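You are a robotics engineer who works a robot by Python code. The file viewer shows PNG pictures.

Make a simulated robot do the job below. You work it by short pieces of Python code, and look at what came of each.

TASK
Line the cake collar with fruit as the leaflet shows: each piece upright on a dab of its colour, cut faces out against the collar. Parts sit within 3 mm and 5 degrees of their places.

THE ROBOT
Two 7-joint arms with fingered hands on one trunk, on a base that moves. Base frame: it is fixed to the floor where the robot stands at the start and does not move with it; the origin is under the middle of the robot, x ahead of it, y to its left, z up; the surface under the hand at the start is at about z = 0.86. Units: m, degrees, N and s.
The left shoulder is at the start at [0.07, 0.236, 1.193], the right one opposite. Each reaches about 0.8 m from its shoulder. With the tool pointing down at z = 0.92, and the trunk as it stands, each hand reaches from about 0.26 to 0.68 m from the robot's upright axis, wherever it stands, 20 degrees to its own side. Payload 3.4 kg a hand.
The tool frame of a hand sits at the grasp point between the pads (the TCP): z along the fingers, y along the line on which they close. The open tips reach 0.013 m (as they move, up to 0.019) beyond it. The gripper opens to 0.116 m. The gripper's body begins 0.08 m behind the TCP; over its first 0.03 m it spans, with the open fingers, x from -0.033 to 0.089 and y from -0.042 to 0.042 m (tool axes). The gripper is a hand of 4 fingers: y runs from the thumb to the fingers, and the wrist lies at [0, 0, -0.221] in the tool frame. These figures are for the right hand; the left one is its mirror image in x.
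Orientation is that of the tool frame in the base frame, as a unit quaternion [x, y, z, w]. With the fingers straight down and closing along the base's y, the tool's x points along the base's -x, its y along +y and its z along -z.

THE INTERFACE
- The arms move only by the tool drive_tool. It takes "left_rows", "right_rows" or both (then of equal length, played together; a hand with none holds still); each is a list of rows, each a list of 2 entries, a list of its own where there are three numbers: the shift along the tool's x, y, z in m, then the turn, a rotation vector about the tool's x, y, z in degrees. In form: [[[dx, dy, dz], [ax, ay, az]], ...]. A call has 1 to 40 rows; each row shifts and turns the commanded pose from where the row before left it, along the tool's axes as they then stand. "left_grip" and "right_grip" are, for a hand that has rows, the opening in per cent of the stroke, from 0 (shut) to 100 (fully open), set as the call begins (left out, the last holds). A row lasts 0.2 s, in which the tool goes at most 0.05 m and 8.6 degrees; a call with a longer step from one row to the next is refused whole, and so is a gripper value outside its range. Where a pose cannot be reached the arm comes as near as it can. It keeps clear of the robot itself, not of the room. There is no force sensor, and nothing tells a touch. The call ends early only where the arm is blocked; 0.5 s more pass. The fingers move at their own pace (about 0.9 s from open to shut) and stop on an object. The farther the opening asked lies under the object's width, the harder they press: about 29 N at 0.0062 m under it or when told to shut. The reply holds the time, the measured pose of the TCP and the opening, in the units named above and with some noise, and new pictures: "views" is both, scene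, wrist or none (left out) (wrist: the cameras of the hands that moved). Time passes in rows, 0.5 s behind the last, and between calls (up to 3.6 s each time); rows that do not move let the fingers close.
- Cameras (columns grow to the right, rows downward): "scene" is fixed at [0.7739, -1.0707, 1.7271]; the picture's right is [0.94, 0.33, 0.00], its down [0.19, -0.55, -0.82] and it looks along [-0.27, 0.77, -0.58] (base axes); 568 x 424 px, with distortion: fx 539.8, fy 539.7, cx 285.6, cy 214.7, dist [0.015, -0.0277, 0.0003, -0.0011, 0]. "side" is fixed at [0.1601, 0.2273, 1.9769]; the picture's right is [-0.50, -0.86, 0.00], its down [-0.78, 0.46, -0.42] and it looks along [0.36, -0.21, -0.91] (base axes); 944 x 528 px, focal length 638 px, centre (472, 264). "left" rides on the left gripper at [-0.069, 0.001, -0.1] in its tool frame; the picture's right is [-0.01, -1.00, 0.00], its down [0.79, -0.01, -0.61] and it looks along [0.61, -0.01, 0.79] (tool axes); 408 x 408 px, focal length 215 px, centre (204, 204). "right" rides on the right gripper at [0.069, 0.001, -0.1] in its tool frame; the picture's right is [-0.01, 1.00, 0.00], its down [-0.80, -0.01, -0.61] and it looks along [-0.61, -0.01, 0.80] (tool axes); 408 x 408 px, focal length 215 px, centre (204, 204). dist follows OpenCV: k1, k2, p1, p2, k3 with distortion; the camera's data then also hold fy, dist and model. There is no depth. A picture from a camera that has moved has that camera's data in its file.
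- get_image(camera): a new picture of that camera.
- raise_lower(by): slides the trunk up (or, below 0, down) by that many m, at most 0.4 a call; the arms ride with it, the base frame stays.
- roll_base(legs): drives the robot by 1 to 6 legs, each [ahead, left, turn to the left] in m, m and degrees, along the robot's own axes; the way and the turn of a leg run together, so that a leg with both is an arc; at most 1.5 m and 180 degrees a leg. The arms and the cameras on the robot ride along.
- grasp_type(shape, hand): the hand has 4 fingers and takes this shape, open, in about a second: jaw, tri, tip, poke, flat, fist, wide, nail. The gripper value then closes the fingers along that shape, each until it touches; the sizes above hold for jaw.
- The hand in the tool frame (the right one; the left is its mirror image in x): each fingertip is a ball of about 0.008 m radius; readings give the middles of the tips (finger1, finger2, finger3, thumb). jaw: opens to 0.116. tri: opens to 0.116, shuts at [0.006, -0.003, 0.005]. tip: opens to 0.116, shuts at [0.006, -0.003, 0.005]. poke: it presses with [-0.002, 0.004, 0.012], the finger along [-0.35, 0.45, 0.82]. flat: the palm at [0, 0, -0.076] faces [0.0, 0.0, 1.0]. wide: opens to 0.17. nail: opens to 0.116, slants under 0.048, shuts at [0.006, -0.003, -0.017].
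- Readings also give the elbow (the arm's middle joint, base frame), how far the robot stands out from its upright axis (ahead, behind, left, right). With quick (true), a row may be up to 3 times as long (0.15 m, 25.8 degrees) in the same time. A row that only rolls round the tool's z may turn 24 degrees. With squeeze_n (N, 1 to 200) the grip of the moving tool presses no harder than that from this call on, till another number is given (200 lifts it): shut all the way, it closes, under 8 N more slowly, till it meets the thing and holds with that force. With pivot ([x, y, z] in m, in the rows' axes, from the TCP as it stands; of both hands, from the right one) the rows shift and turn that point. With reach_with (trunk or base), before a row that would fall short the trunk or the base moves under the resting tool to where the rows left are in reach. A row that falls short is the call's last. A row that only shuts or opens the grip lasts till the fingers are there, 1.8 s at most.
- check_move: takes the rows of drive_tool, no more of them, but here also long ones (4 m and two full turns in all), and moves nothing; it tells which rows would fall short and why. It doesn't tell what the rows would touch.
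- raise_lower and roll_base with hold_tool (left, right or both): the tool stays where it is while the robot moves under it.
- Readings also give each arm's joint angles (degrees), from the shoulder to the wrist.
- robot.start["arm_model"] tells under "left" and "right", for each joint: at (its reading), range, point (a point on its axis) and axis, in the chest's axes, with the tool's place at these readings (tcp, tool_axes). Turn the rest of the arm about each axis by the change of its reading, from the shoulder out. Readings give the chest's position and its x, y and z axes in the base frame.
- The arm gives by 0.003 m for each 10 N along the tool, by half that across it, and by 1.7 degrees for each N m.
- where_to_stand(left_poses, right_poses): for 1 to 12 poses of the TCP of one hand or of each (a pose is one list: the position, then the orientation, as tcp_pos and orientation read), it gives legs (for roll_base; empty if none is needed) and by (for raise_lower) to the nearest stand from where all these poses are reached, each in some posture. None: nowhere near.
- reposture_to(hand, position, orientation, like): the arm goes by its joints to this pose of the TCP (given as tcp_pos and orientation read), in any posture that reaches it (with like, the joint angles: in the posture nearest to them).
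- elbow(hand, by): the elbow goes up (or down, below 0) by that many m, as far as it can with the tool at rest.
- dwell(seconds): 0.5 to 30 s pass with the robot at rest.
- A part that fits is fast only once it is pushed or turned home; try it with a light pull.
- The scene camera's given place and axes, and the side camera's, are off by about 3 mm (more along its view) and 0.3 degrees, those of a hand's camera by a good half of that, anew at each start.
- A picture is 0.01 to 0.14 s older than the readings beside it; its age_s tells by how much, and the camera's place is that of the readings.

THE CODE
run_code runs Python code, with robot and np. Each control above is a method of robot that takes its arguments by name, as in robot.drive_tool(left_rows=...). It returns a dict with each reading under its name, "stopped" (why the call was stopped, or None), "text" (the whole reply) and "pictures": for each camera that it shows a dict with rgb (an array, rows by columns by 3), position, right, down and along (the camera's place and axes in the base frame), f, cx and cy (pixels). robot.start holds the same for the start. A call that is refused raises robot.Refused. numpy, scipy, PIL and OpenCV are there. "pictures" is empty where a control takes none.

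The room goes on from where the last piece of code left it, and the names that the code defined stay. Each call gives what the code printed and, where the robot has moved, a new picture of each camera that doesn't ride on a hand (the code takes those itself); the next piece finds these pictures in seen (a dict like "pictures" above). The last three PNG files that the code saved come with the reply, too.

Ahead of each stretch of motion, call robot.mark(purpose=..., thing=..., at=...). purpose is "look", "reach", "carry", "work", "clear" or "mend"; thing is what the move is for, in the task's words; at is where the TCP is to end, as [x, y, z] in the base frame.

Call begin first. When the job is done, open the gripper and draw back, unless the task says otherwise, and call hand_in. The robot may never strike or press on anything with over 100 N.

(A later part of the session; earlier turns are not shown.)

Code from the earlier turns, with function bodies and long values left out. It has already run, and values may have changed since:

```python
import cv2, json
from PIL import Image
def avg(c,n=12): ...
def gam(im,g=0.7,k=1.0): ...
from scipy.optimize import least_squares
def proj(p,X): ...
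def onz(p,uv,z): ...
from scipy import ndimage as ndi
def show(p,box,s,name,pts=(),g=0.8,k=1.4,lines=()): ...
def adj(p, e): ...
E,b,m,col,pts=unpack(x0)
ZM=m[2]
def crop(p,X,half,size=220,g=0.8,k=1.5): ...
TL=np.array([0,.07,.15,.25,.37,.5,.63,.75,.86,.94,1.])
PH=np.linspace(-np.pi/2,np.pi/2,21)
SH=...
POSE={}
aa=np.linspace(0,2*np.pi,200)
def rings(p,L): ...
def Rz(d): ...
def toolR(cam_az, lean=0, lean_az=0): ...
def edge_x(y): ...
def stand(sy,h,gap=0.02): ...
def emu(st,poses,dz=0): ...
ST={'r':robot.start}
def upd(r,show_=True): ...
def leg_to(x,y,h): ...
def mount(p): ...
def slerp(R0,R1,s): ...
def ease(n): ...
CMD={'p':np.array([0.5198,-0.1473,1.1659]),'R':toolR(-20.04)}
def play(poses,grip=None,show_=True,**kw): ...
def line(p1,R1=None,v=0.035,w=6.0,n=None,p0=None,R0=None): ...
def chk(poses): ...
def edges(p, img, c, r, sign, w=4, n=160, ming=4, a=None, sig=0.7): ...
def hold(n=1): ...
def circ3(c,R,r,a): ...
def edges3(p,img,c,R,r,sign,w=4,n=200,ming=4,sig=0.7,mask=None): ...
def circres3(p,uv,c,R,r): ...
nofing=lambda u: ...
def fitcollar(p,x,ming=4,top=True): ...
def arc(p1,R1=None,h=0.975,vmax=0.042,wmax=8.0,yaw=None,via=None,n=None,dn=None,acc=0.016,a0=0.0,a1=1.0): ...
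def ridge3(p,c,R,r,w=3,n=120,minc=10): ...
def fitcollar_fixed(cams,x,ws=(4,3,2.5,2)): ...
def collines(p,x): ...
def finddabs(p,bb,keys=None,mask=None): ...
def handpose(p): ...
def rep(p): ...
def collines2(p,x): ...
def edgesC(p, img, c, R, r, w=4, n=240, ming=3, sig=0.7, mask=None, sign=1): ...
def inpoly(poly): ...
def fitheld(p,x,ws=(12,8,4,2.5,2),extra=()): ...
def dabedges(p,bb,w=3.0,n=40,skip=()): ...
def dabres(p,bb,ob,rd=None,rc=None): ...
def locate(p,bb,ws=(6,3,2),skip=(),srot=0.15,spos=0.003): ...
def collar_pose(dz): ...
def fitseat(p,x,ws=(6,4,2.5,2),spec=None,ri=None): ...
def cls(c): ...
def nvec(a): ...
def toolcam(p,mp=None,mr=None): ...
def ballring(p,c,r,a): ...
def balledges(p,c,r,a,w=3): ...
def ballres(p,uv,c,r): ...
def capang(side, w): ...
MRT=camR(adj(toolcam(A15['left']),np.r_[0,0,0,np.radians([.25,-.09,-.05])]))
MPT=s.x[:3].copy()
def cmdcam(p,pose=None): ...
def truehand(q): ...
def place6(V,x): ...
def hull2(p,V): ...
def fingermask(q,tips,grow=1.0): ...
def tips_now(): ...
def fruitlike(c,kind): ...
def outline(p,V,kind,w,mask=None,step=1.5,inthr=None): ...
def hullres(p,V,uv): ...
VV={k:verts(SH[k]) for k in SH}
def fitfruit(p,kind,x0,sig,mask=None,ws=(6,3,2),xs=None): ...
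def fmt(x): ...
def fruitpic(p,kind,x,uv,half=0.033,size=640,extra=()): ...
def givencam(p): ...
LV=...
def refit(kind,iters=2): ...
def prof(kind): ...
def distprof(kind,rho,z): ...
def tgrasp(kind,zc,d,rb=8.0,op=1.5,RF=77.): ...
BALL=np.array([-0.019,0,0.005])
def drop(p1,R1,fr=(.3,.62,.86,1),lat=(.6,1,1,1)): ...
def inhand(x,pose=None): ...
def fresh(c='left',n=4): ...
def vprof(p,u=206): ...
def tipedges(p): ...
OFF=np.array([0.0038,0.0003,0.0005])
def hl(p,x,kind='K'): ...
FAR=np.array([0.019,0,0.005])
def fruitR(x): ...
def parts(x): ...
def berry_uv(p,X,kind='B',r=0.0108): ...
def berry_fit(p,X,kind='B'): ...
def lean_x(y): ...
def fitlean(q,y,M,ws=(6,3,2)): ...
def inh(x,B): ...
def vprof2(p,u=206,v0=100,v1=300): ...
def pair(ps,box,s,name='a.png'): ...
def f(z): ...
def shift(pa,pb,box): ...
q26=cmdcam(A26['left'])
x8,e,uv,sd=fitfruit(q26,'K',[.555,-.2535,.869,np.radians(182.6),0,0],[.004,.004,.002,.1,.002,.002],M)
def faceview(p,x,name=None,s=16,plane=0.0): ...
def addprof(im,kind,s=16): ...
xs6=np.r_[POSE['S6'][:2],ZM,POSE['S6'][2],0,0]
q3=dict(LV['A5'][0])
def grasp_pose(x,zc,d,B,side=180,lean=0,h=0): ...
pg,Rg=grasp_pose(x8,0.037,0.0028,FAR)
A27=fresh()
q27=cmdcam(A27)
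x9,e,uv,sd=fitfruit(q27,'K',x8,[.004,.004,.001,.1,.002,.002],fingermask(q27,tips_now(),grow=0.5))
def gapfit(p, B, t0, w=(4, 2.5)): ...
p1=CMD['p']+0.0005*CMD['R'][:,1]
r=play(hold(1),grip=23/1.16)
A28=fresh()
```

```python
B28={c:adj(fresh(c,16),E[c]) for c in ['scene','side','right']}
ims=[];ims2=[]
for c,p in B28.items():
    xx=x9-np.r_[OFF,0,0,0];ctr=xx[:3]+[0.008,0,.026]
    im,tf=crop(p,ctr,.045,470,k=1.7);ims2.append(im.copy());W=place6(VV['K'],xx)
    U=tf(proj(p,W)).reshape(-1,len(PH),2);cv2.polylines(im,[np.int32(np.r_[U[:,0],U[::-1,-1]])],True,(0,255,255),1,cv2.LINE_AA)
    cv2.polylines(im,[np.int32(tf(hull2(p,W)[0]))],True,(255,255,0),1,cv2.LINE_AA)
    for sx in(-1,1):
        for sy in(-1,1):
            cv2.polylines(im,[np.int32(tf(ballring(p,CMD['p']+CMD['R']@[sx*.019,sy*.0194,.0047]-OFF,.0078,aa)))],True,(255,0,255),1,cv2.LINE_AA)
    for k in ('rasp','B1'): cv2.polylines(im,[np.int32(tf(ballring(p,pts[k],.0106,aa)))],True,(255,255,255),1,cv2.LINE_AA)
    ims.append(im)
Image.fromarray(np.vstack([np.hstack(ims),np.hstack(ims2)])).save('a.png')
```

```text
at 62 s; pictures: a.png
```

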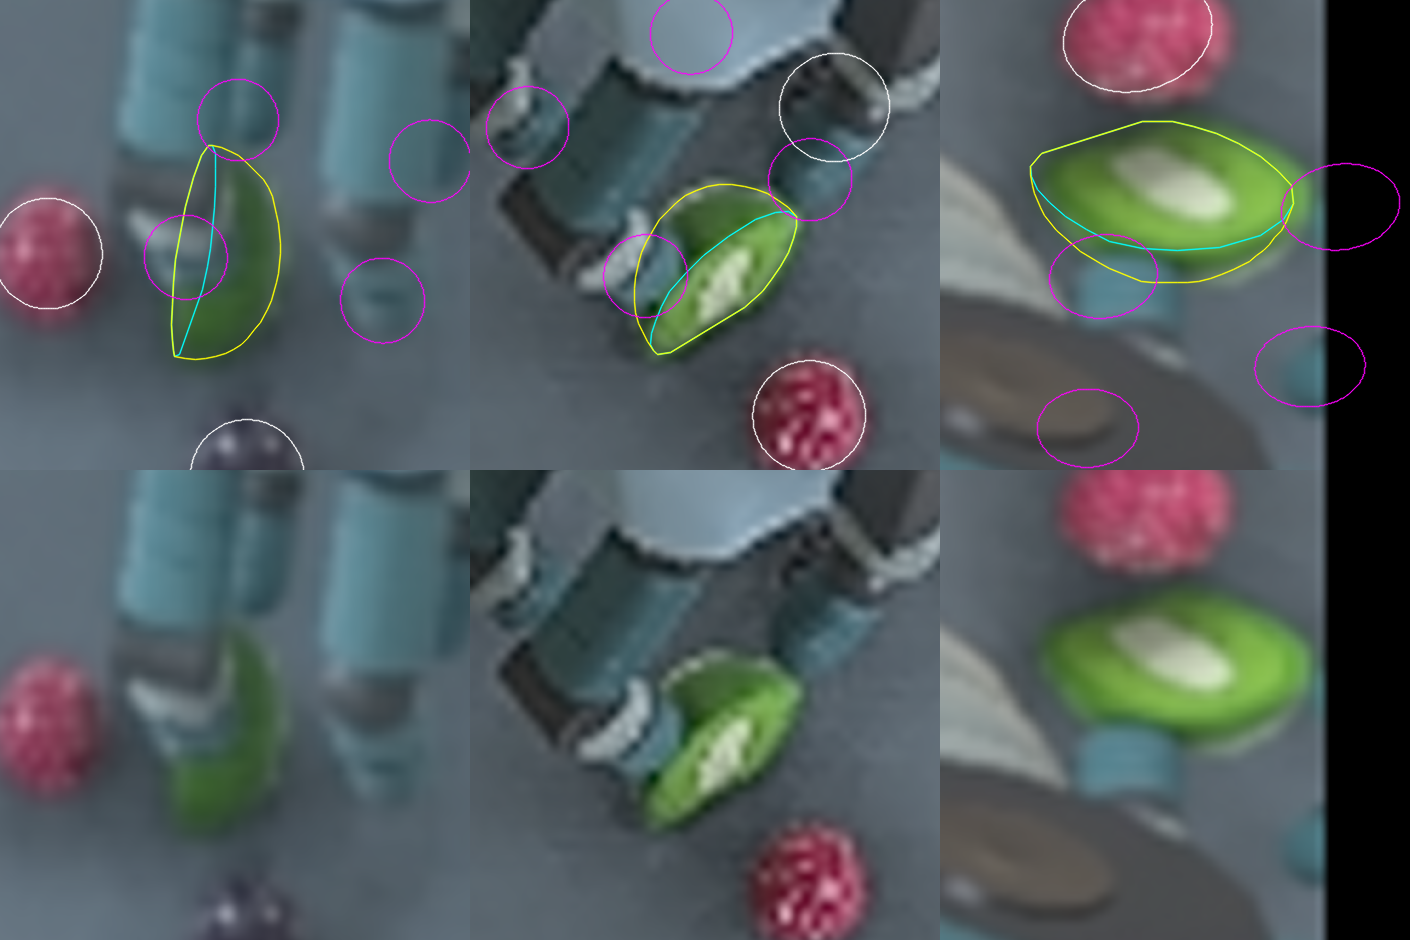

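```python
r=play(hold(1),grip=19.8/1.16);print(r['left_fingertips'])
A29=fresh();print(gapfit(A29,FAR,.019),gapfit(A29,BALL,.018),vprof2(A28),vprof2(A29))
print('apex',shift(A28,A29,(190,212,222,228)),'bottom',shift(A28,A29,(185,168,225,188)),'rasp',shift(A28,A29,(192,224,220,242)))
pair([A28,A29],(150,135,260,245),6.4)
```

```text
t 63.0 stop None p [ 0.5765 -0.2522  0.9114] camaz 2.06 z [ 0.  0. -1.] w 0.0199 q [88.4, 24.9, -98.4, 85.6, -90.9, 80.8, -7.2] base [0.0745, -0.1534, -19.9] chest [0.077, -0.154, 1.1946]
   err mm [0.5 0.5 0.6] deg [-0.    0.    0.15]
[[-0.0189, 0.0168, 0.0042], [0.0194, 0.0172, 0.0038], [0.0184, -0.0179, 0.0045], [-0.0186, -0.0184, 0.0045]]
[[16.56, 4.37], [-17.83, 5.27]] [[16.85, 1.63], [-18.16, 4.55]] [175.65 220.27] [175.33 220.59]
apex [0.038 0.048] bottom [0.054 0.049] rasp [ 0.023 -0.045]
at 63 s; pictures: scene, side, a.png
```

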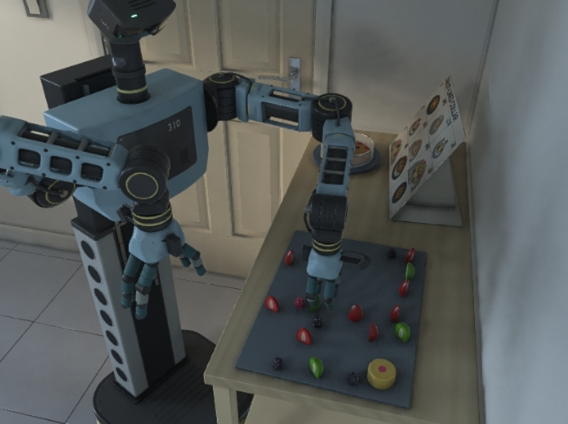

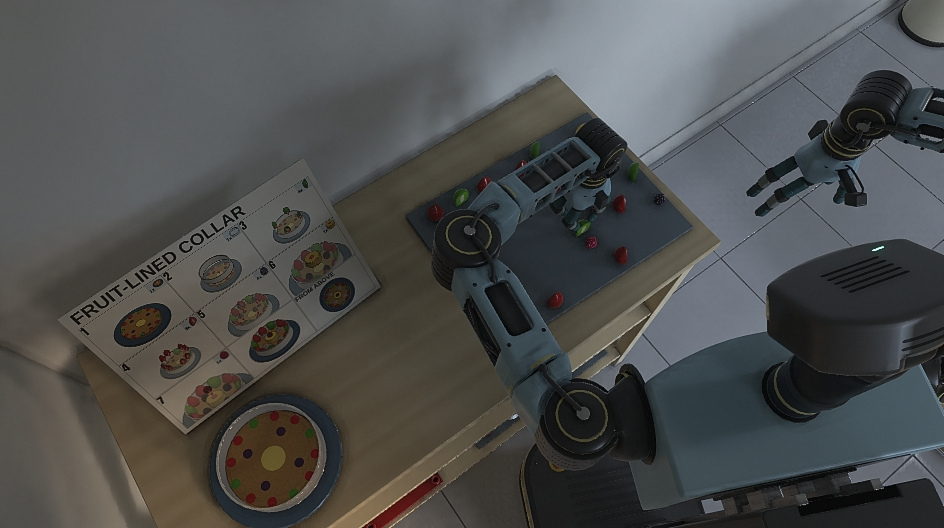

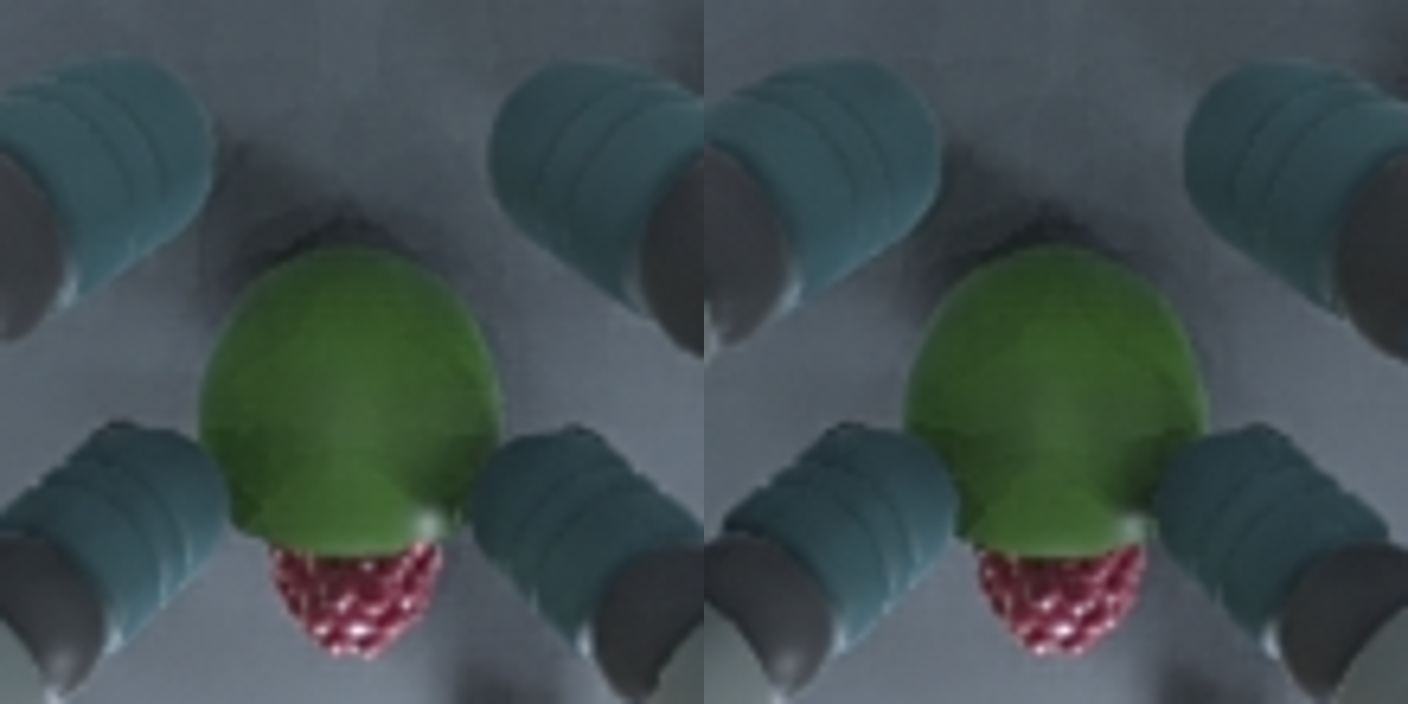

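```python
import inspect
pl=fresh('left',6); ps=adj(avg('scene',6),E['scene']); pd=adj(avg('side',6),E['side'])
show(pl,(0,0,408,408),2.4,'l.png')
a=crop(ps,x9[:3]+[0,0,.03],0.07,600)[0]; b_=crop(pd,x9[:3]+[0,0,.03],0.07,600)[0]
Image.fromarray(np.hstack([a,b_])).save('s.png')
show(pd,(0,0,944,528),1.4,'d.png')
print(ST['r']['text'])
```

```text
t: 63.0
left_tcp_pos: [0.5765, -0.2522, 0.9114]
left_orientation: [-0.018, 1.0, 0.0, 0.0]
left_gripper_width: 0.0199
left_shape: jaw
left_fingertips: [[-0.0189, 0.0168, 0.0042], [0.0194, 0.0172, 0.0038], [0.0184, -0.0179, 0.0045], [-0.0186, -0.0184, 0.0045]]
left_joint angles: [88.4, 24.9, -98.4, 85.6, -90.9, 80.8, -7.2]
left_elbow: [0.4983, 0.0395, 1.1819]
right_tcp_pos: [0.3565, -0.4951, 1.0923]
right_orientation: [0.174, 0.985, 0.0, -0.001]
right_gripper_width: 0.116
right_shape: jaw
right_fingertips: [[0.0191, 0.066, 0.0047], [-0.0187, 0.0658, 0.0055], [-0.0195, -0.0661, 0.0047], [0.0189, -0.0668, 0.005]]
right_joint angles: [-15.3, 136.8, 28.2, 121.8, -47.9, 72.3, 133.3]
right_elbow: [0.0724, -0.5932, 1.3868]
left joints allow a turn about the tool's z of: [160.0, -180.0]
trunk travel left (down, up): [-0.7, 0.24]
robot x, y, heading: [0.0745, -0.1534, -19.9]
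stands out: [0.596, 0.263, 0.393, 0.49]
chest position: [0.077, -0.154, 1.1946]
chest axes: [[0.9399, -0.3415, -0.0026], [0.3415, 0.9399, 0.0005], [0.0023, -0.0014, 1.0]]
at 63 s; pictures: l.png, s.png, d.png
```

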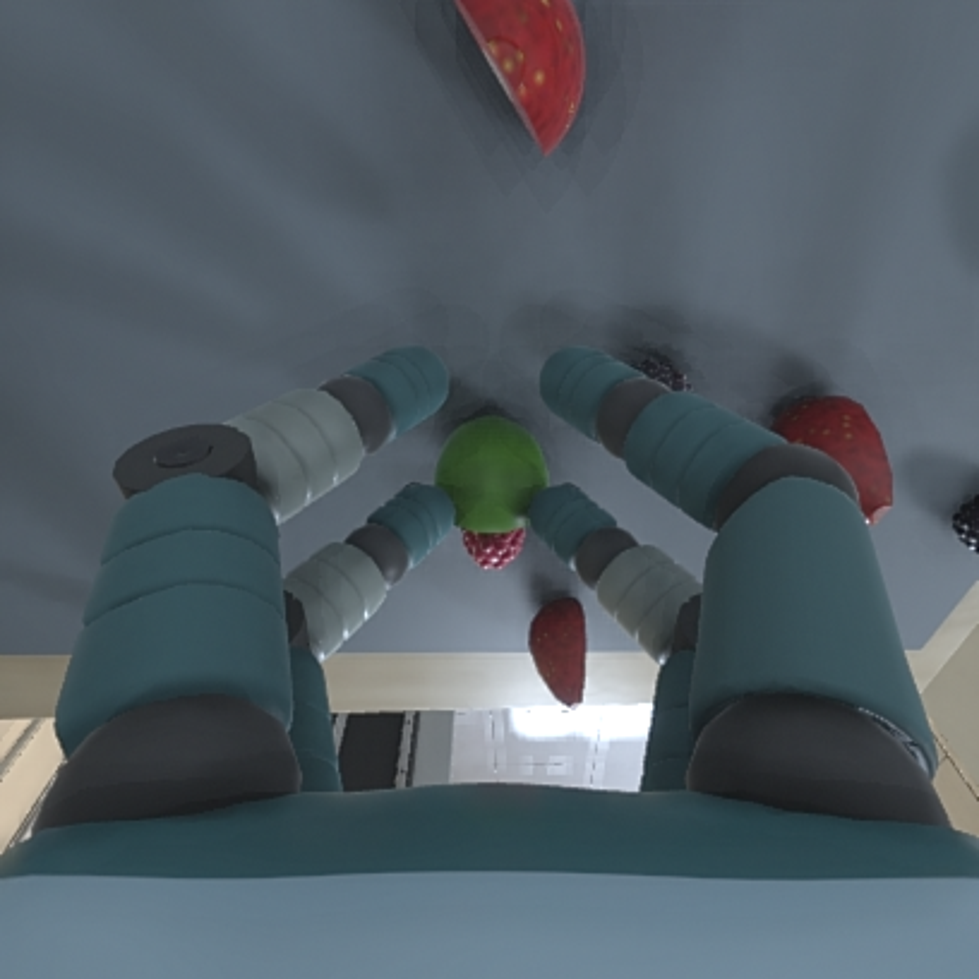

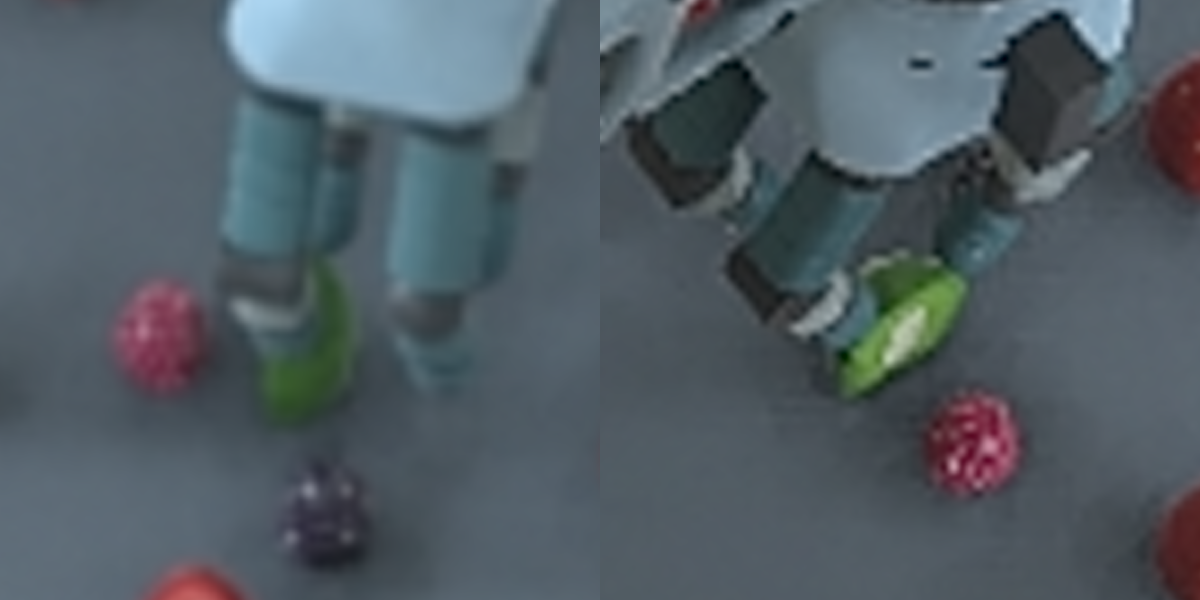

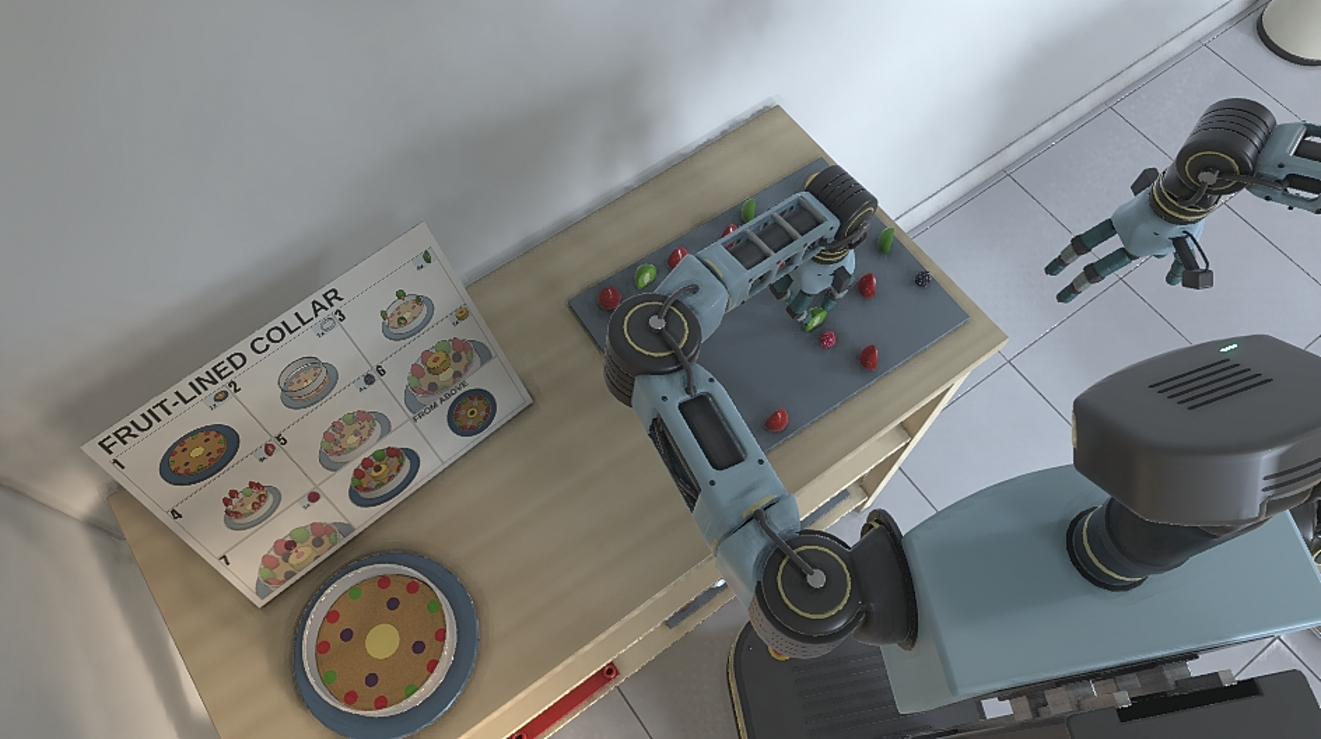

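```python
q=cmdcam(pl)
t,R=CMD['p'],CMD['R']
T=tips_now()
rings=[ballring(q,t+R@np.array(tp[:3]),.008) for tp in T]
im=fruitpic(q,'K',x9,[],half=0.03,size=900,extra=rings) if 'K' in VV else None
print(VV.keys())
if im is not None: Image.fromarray(im).save('a.png')
show(pl,(165,160,245,250),10,'b.png',g=0.7,k=1.6)
print(x9, inh(x9,FAR))
print(SH)
```

```text
Traceback (most recent call last):
  File "code66", line 4, in <module>
    rings=[ballring(q,t+R@np.array(tp[:3]),.008) for tp in T]
           ~~~~~~~~^^^^^^^^^^^^^^^^^^^^^^^^^^^^^
TypeError: ballring() missing 1 required positional argument: 'a'
at 63 s; pictures: none, as the robot has not moved
```

```python
print(VV.keys())
rings=[ballring(q,t+R@np.array(tp[:3]),.008,aa) for tp in T]
kk=list(VV.keys())
print(kk)
im=fruitpic(q,kk[0],x9,[],half=0.03,size=900,extra=rings)
Image.fromarray(im).save('a.png')
show(pl,(165,160,245,250),10,'b.png',g=0.7,k=1.6)
print(x9, inh(x9,FAR))
print(SH)
```

```text
dict_keys(['S', 'K'])
['S', 'K']
[ 0.5539 -0.2535  0.8693  3.1834  0.0005  0.0001] [-3.1  0.  36.5]
{'S': array([0.0436, 1.    , 0.0096, 0.0136, 0.0153, 0.0164, 0.0158, 0.0145, 0.0123, 0.0099, 0.0066, 0.0028, 0.    ]), 'K': array([0.0415, 1.    , 0.0091, 0.0127, 0.0143, 0.0157, 0.0164, 0.0166, 0.0161, 0.0151, 0.0123, 0.0085, 0.0032])}
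at 63 s; pictures: a.png, b.png
```

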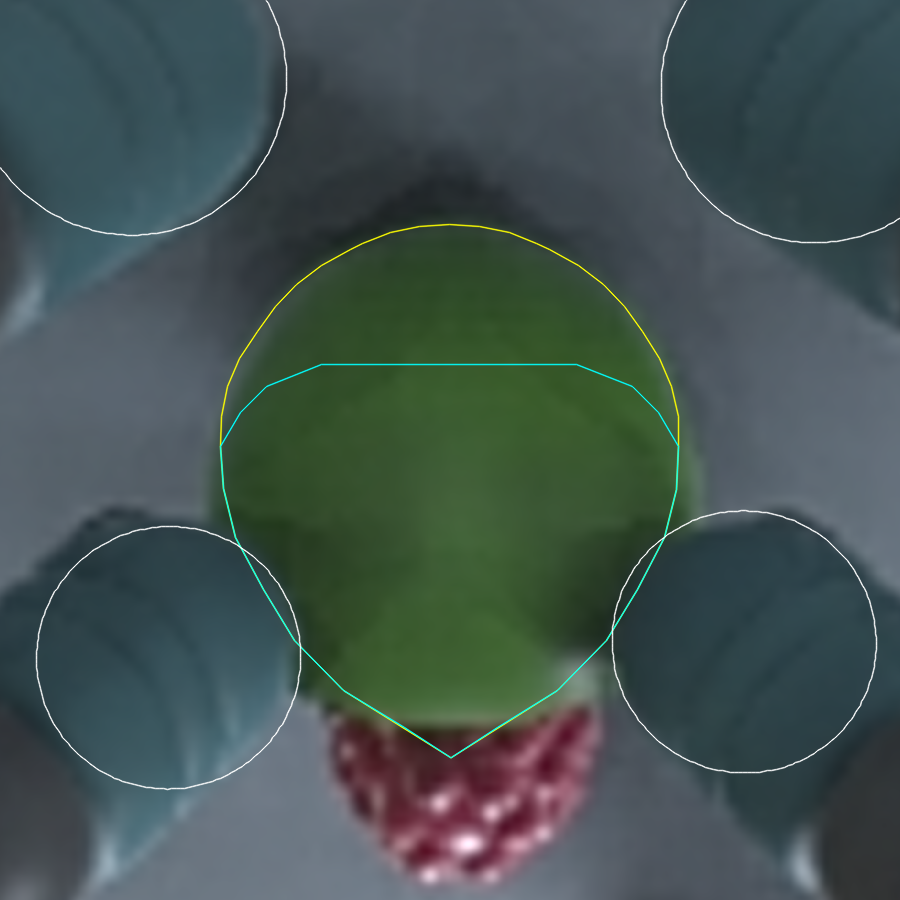

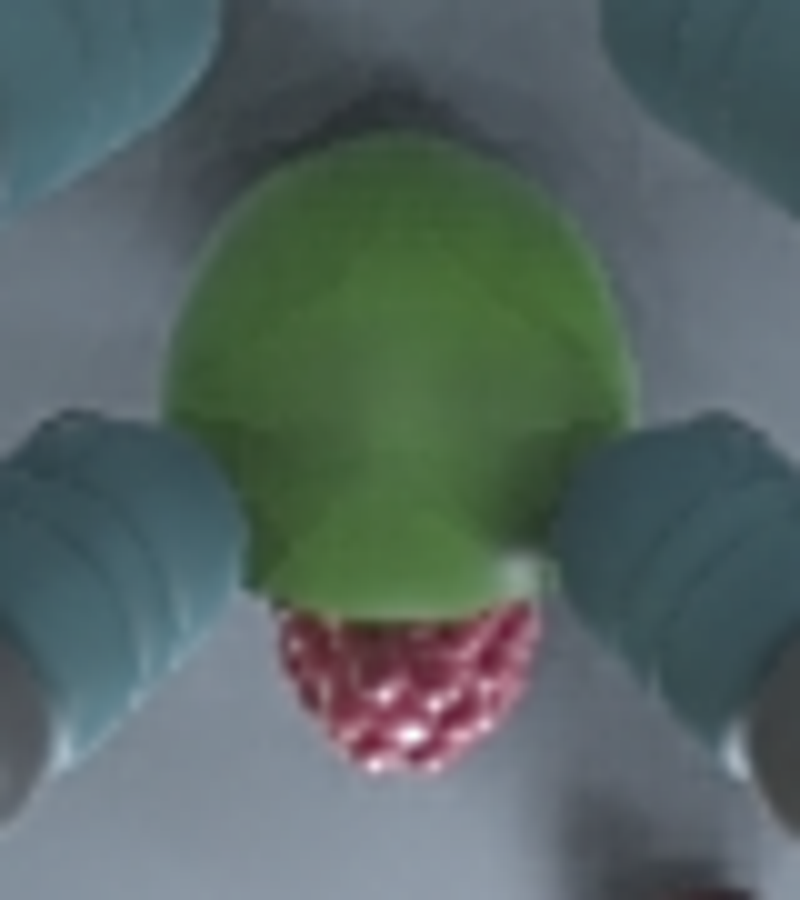

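```python
ps=adj(avg('scene',16),E['scene']); pd=adj(avg('side',16),E['side'])
outs=[]
for p in (ps,pd):
    im,tf=crop(p,x9[:3]+[0.015,0,.035],0.05,800)
    im=im.copy()
    for tp in T:
        cv2.polylines(im,[np.int32(tf(ballring(p,t+R@np.array(tp[:3]),.008,aa)))],True,(255,255,255),1,cv2.LINE_AA)
    W=place6(VV['K'],x9); cv2.polylines(im,[np.int32(tf(hull2(p,W)[0]))],True,(255,255,0),1,cv2.LINE_AA)
    cv2.polylines(im,[np.int32(tf(ballring(p,np.array(pts['rasp']),.0105,aa)))],True,(0,255,255),1,cv2.LINE_AA)
    cv2.polylines(im,[np.int32(tf(ballring(p,np.array(pts['B1']),.0105,aa)))],True,(0,255,255),1,cv2.LINE_AA)
    outs.append(im)
Image.fromarray(np.hstack(outs)).save('s.png')
pics=[k for k,v in globals().items() if isinstance(v,dict) and 'rgb' in v]
for k in pics:
    v=globals()[k]; print(k,v['rgb'].shape,np.round(v['position'],4),np.round(v['along'],3))
```

```text
p (528, 944, 3) [0.1586 0.2271 1.979 ] [ 0.363 -0.214 -0.907]
ps (424, 568, 3) [ 0.773  -1.07    1.7264] [-0.268  0.768 -0.582]
A2b (408, 408, 3) [ 0.6382 -0.1235  1.078 ] [-0.573  0.203 -0.794]
pL (408, 408, 3) [ 0.6389 -0.1237  1.0777] [-0.573  0.202 -0.794]
A (408, 408, 3) [ 0.6386 -0.1235  1.0287] [-0.573  0.203 -0.794]
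p6 (408, 408, 3) [0.519  0.4115 1.0362] [-0.575  0.2   -0.794]
q6 (408, 408, 3) [0.5179 0.4104 1.036 ] [-0.571  0.201 -0.796]
q10 (408, 408, 3) [0.4879 0.3262 1.0325] [-0.546  0.269 -0.793]
q11 (408, 408, 3) [0.4879 0.3206 1.0122] [-0.538  0.286 -0.793]
q12 (408, 408, 3) [0.4883 0.3197 1.0072] [-0.539  0.287 -0.792]
q13 (408, 408, 3) [0.4901 0.3258 1.0078] [-0.554  0.248 -0.795]
qs (528, 944, 3) [0.1592 0.2276 1.9766] [ 0.363 -0.214 -0.907]
q14 (408, 408, 3) [0.512  0.3336 1.0899] [-0.595  0.103 -0.797]
pc (408, 408, 3) [-0.0691  0.0015 -0.1001] [ 0.606 -0.007  0.795]
q15 (408, 408, 3) [ 0.6223 -0.2644  1.0423] [-0.595  0.095 -0.798]
A16 (408, 408, 3) [ 0.6149 -0.2653  1.0088] [-0.599  0.106 -0.794]
q (408, 408, 3) [ 0.6444 -0.2493  1.0112] [-0.602 -0.026 -0.798]
A17 (408, 408, 3) [ 0.6148 -0.2653  1.009 ] [-0.598  0.106 -0.794]
A19 (408, 408, 3) [ 0.6148 -0.2652  1.0092] [-0.598  0.106 -0.794]
ps_ (424, 568, 3) [ 0.773  -1.07    1.7264] [-0.268  0.768 -0.582]
pd_ (528, 944, 3) [0.1586 0.2271 1.979 ] [ 0.363 -0.214 -0.907]
pr_ (408, 408, 3) [ 0.2927 -0.4721  1.1952] [ 0.567 -0.212 -0.796]
q21 (408, 408, 3) [ 0.6163 -0.2654  1.0532] [-0.594  0.103 -0.798]
q16 (408, 408, 3) [ 0.6164 -0.2649  1.0082] [-0.594  0.103 -0.798]
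q22 (408, 408, 3) [ 0.4935 -0.2579  1.0485] [ 0.224  0.009 -0.975]
q23 (408, 408, 3) [ 0.5163 -0.2549  1.0188] [ 0.224  0.005 -0.975]
A24 (408, 408, 3) [ 0.515  -0.255   1.0197] [ 0.217  0.009 -0.976]
q25 (408, 408, 3) [ 0.6562 -0.248   0.9899] [-0.669 -0.038 -0.742]
pa (408, 408, 3) [ 0.6518 -0.2463  0.989 ] [-0.674 -0.044 -0.737]
pb (408, 408, 3) [ 0.6533 -0.2474  0.9903] [-0.674 -0.043 -0.737]
q26 (408, 408, 3) [ 0.6533 -0.2482  0.989 ] [-0.669 -0.038 -0.742]
q3 (408, 408, 3) [ 0.6395 -0.1235  1.0039] [-0.57   0.202 -0.796]
A27 (408, 408, 3) [ 0.6444 -0.25    1.0116] [-0.605 -0.027 -0.796]
q27 (408, 408, 3) [ 0.6444 -0.2498  1.0112] [-0.602 -0.026 -0.798]
A28 (408, 408, 3) [ 0.6418 -0.2481  1.0109] [-0.606 -0.028 -0.795]
A29 (408, 408, 3) [ 0.6418 -0.248   1.011 ] [-0.606 -0.028 -0.795]
pl (408, 408, 3) [ 0.6418 -0.248   1.011 ] [-0.606 -0.028 -0.795]
pd (528, 944, 3) [0.1586 0.2271 1.979 ] [ 0.363 -0.214 -0.907]
at 63 s; pictures: s.png
```

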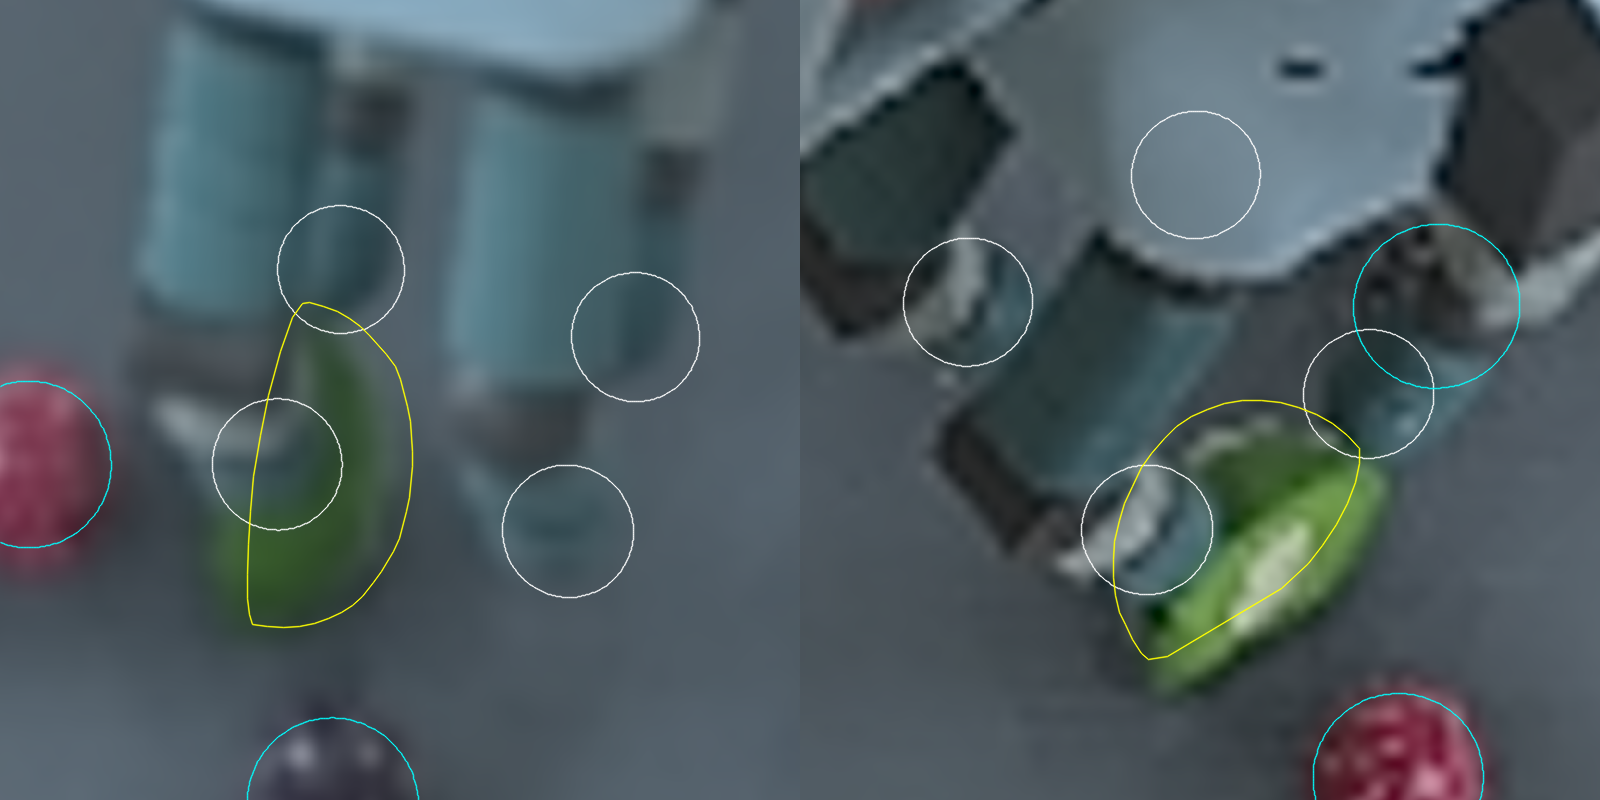

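```python
ims=[]
for nm in ['q15','q16','q21','q22','q23','q25','q27','q3']:
    v=globals()[nm]
    im=show(v,(0,0,408,408),1.0,None,lines=[ballring(v,np.array(pts[k]),.0105,aa) for k in ['rasp','B1','B3','B0'] if (np.array(pts[k])-v['position'])@v['along']>0.03])
    im=im.copy();cv2.putText(im,nm,(5,20),0,0.6,(255,255,255),1);ims.append(im)
Image.fromarray(np.vstack([np.hstack(ims[:4]),np.hstack(ims[4:])])).save('m.png')
```

```text
at 63 s; pictures: m.png
```

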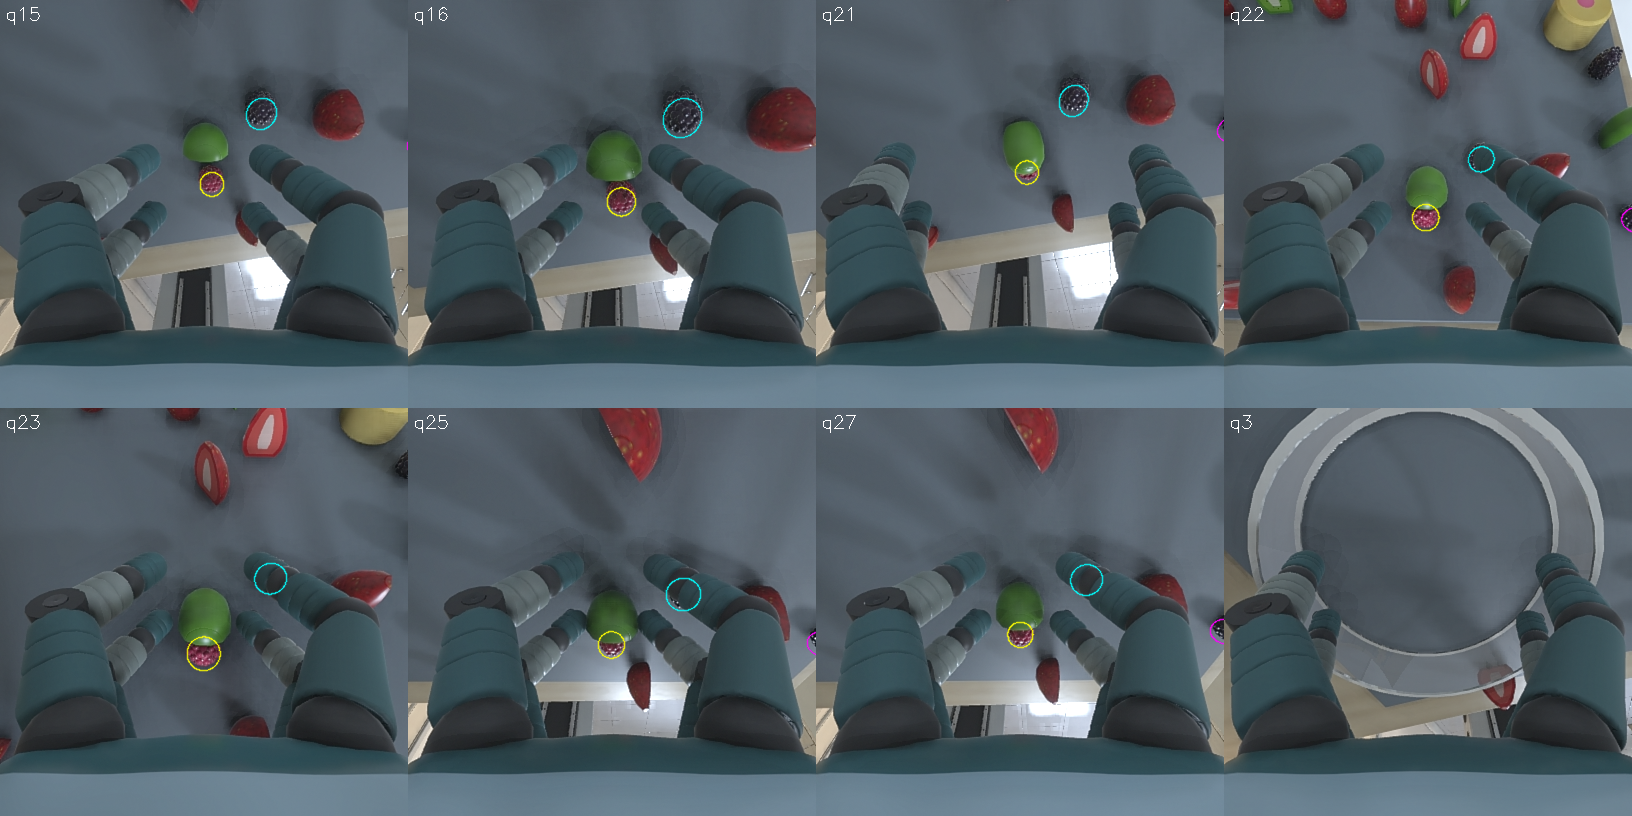

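```python
def edgepts(p,xs,y0,y1):
    f=p['f32'];c=(f[...,0]-f[...,2])/(f.sum(-1)+30)
    out=[]
    for x in xs:
        col=c[y0:y1,x];lum=f[y0:y1,x].sum(-1)
        for j in range(3,len(col)-4):
            if col[j-3]<-0.015 and col[j+3]>0.02 and col[j]<=0.005<col[j+1] and abs(f[y0+j-3,x,1]-f[y0+j-3,x,2])<18 and f[y0+j-3,x,0]>0.68*f[y0+j-3,x,2]:
                a_,b_=f[y0+j-3,x,0],f[y0+j+3,x,0];seg=(f[y0+j-3:y0+j+4,x,0]-a_)/(b_-a_)
                out.append((x+.5,y0+j-3+(1-seg).sum()));break
    return np.array(out).reshape(-1,2)
EP={}
for nm,(y0,y1) in dict(q15=(215,290),q16=(225,300),q21=(205,280),q22=(305,330),q25=(255,295),q27=(255,295)).items():
    EP[nm]=edgepts(globals()[nm],range(2,406,2),y0,y1);print(nm,len(EP[nm]))
ims=[]
for nm in EP:
    im=show(globals()[nm],(0,200,408,340),2.0,None,pts=[EP[nm]]);ims.append(im)
Image.fromarray(np.vstack([np.hstack(ims[0:2]),np.hstack(ims[2:4]),np.hstack(ims[4:6])])).save('m.png')
for z in [0.860,0.863,0.866,0.869]:
    print('z',z)
    for nm in EP:
        if len(EP[nm])<5: continue
        P_=np.array([np.ravel(onz(globals()[nm],u,z)) for u in EP[nm]])
        m=(P_[:,1]>-0.42)&(P_[:,1]<-0.1)
        s=least_squares(lambda c:(P_[m,0]-c[0]-c[1]*(P_[m,1]+.25))*1000,[0.43,0],loss='cauchy',f_scale=.5)
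        print('   ',nm,(s.x[0]*1000).round(1),np.degrees(s.x[1]).round(2),m.sum(),np.median(abs(s.fun)).round(2))
```

```text
q15 70
q16 79
q21 74
q22 64
q25 43
q27 42
z 0.86
    q15 434.4 -3.27 62 0.16
    q16 432.6 -2.85 65 0.17
    q21 435.7 -2.94 70 0.16
    q22 440.7 -3.33 61 0.17
    q25 430.1 -2.73 25 0.17
    q27 429.3 -2.4 27 0.12
z 0.863
    q15 437.5 -3.27 62 0.15
    q16 436.3 -2.84 67 0.15
    q21 438.5 -2.94 70 0.16
    q22 441.5 -3.3 63 0.17
    q25 435.3 -2.73 25 0.16
    q27 433.5 -2.4 27 0.12
z 0.866
    q15 440.6 -3.27 62 0.15
    q16 440.0 -2.84 69 0.14
    q21 441.3 -2.94 70 0.15
    q22 442.3 -3.28 64 0.16
    q25 440.5 -2.74 25 0.16
    q27 437.8 -2.4 27 0.12
z 0.869
    q15 443.6 -3.27 62 0.15
    q16 443.7 -2.84 71 0.14
    q21 444.1 -2.94 70 0.15
    q22 443.1 -3.28 64 0.16
    q25 445.8 -2.74 25 0.15
    q27 442.1 -2.4 27 0.11
at 63 s; pictures: m.png
```

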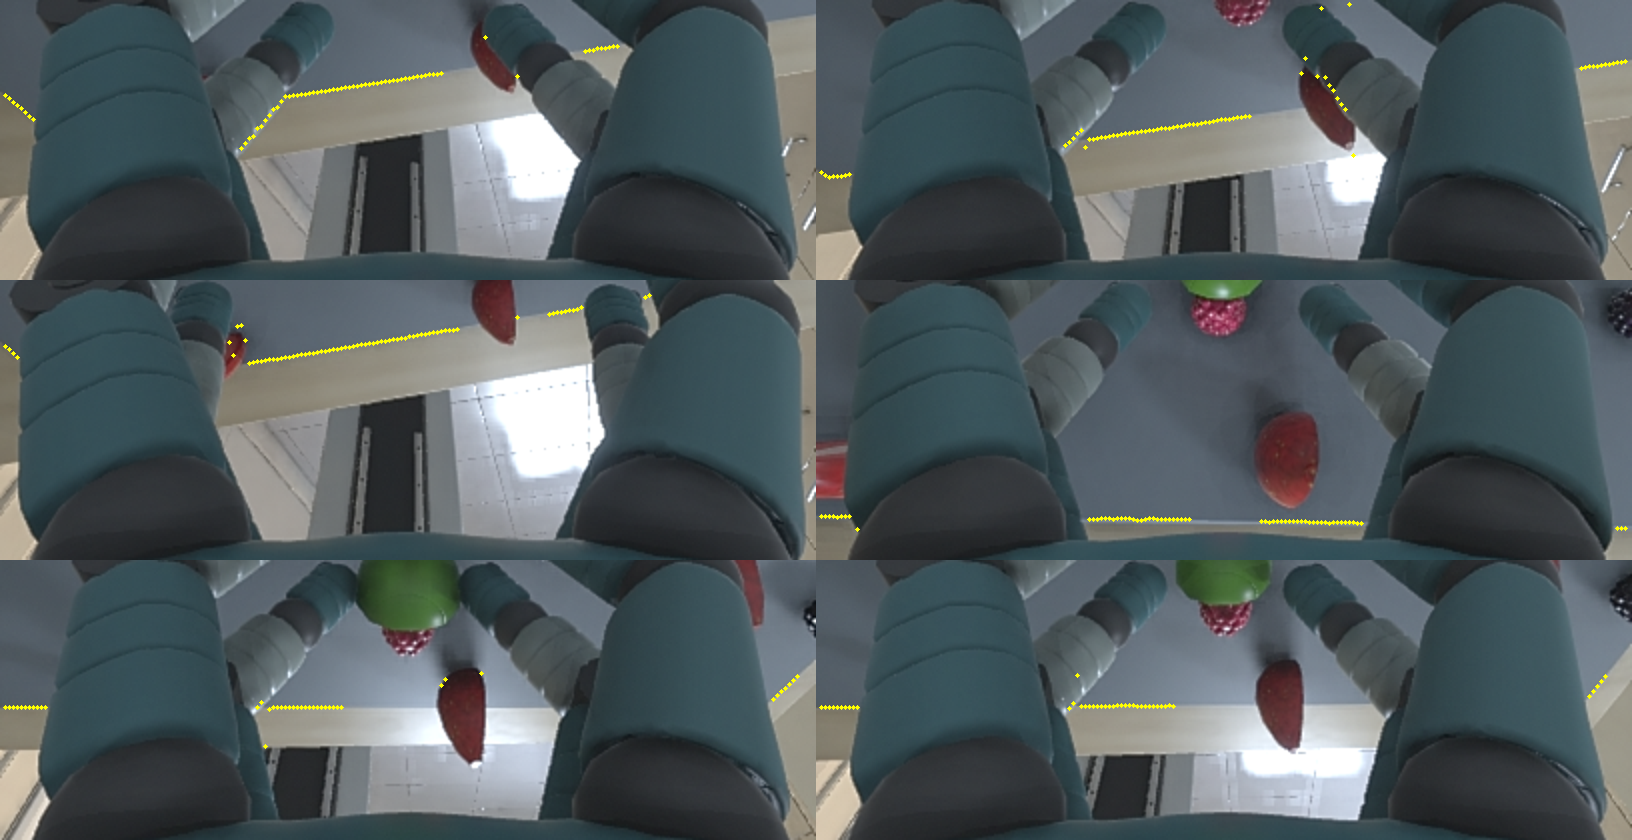

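```python
pl30=pl; pose30=(CMD['p'].copy(),CMD['R'].copy()); ps30,pd30=ps,pd
p1=CMD['p']+[-0.0015,0,-0.005]
robot.mark(purpose='reach',thing='kiwi half',at=[float(v) for v in p1])
play(hold(1)+line(p1,n=2),grip=35/1.16)
A31=fresh('left',4); pose31=(CMD['p'].copy(),CMD['R'].copy()); T31=tips_now()
play(hold(1),grip=23.5/1.16)
A32=fresh('left',4); T32=tips_now()
print(np.array(T31)[:,:3]*1000); print(np.array(T32)[:,:3]*1000)
Image.fromarray(np.hstack([show(v,(160,150,250,250),8,None,g=0.7,k=1.6) for v in (A31,A32)])).save('a.png')
```

```text
t 64.5 stop None p [ 0.5748 -0.2511  0.9065] camaz 2.06 z [ 0.002  0.    -1.   ] w 0.0345 q [87.9, 25.0, -98.7, 85.8, -91.4, 80.2, -6.9] base [0.0745, -0.1534, -19.9] chest [0.0771, -0.1539, 1.1946]
   err mm [0.3 1.6 0.7] deg [ 0.   -0.11  0.15]
t 65.5 stop None p [ 0.5747 -0.2512  0.9067] camaz 2.06 z [ 0.  0. -1.] w 0.0234 q [87.9, 25.0, -98.7, 85.8, -91.3, 80.2, -6.9] base [0.0745, -0.1534, -19.9] chest [0.077, -0.154, 1.1946]
   err mm [0.2 1.5 0.9] deg [-0.    0.    0.15]
[[-18.9  24.5   4. ]
 [ 19.8  26.2   4.9]
 [ 19.  -25.1   4.6]
 [-19.2 -25.6   4.9]]
[[-18.3  19.7   4.1]
 [ 19.   20.7   5.4]
 [ 18.7 -20.6   4.9]
 [-19.2 -18.7   5.4]]
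at 66 s; pictures: scene, side, a.png
```

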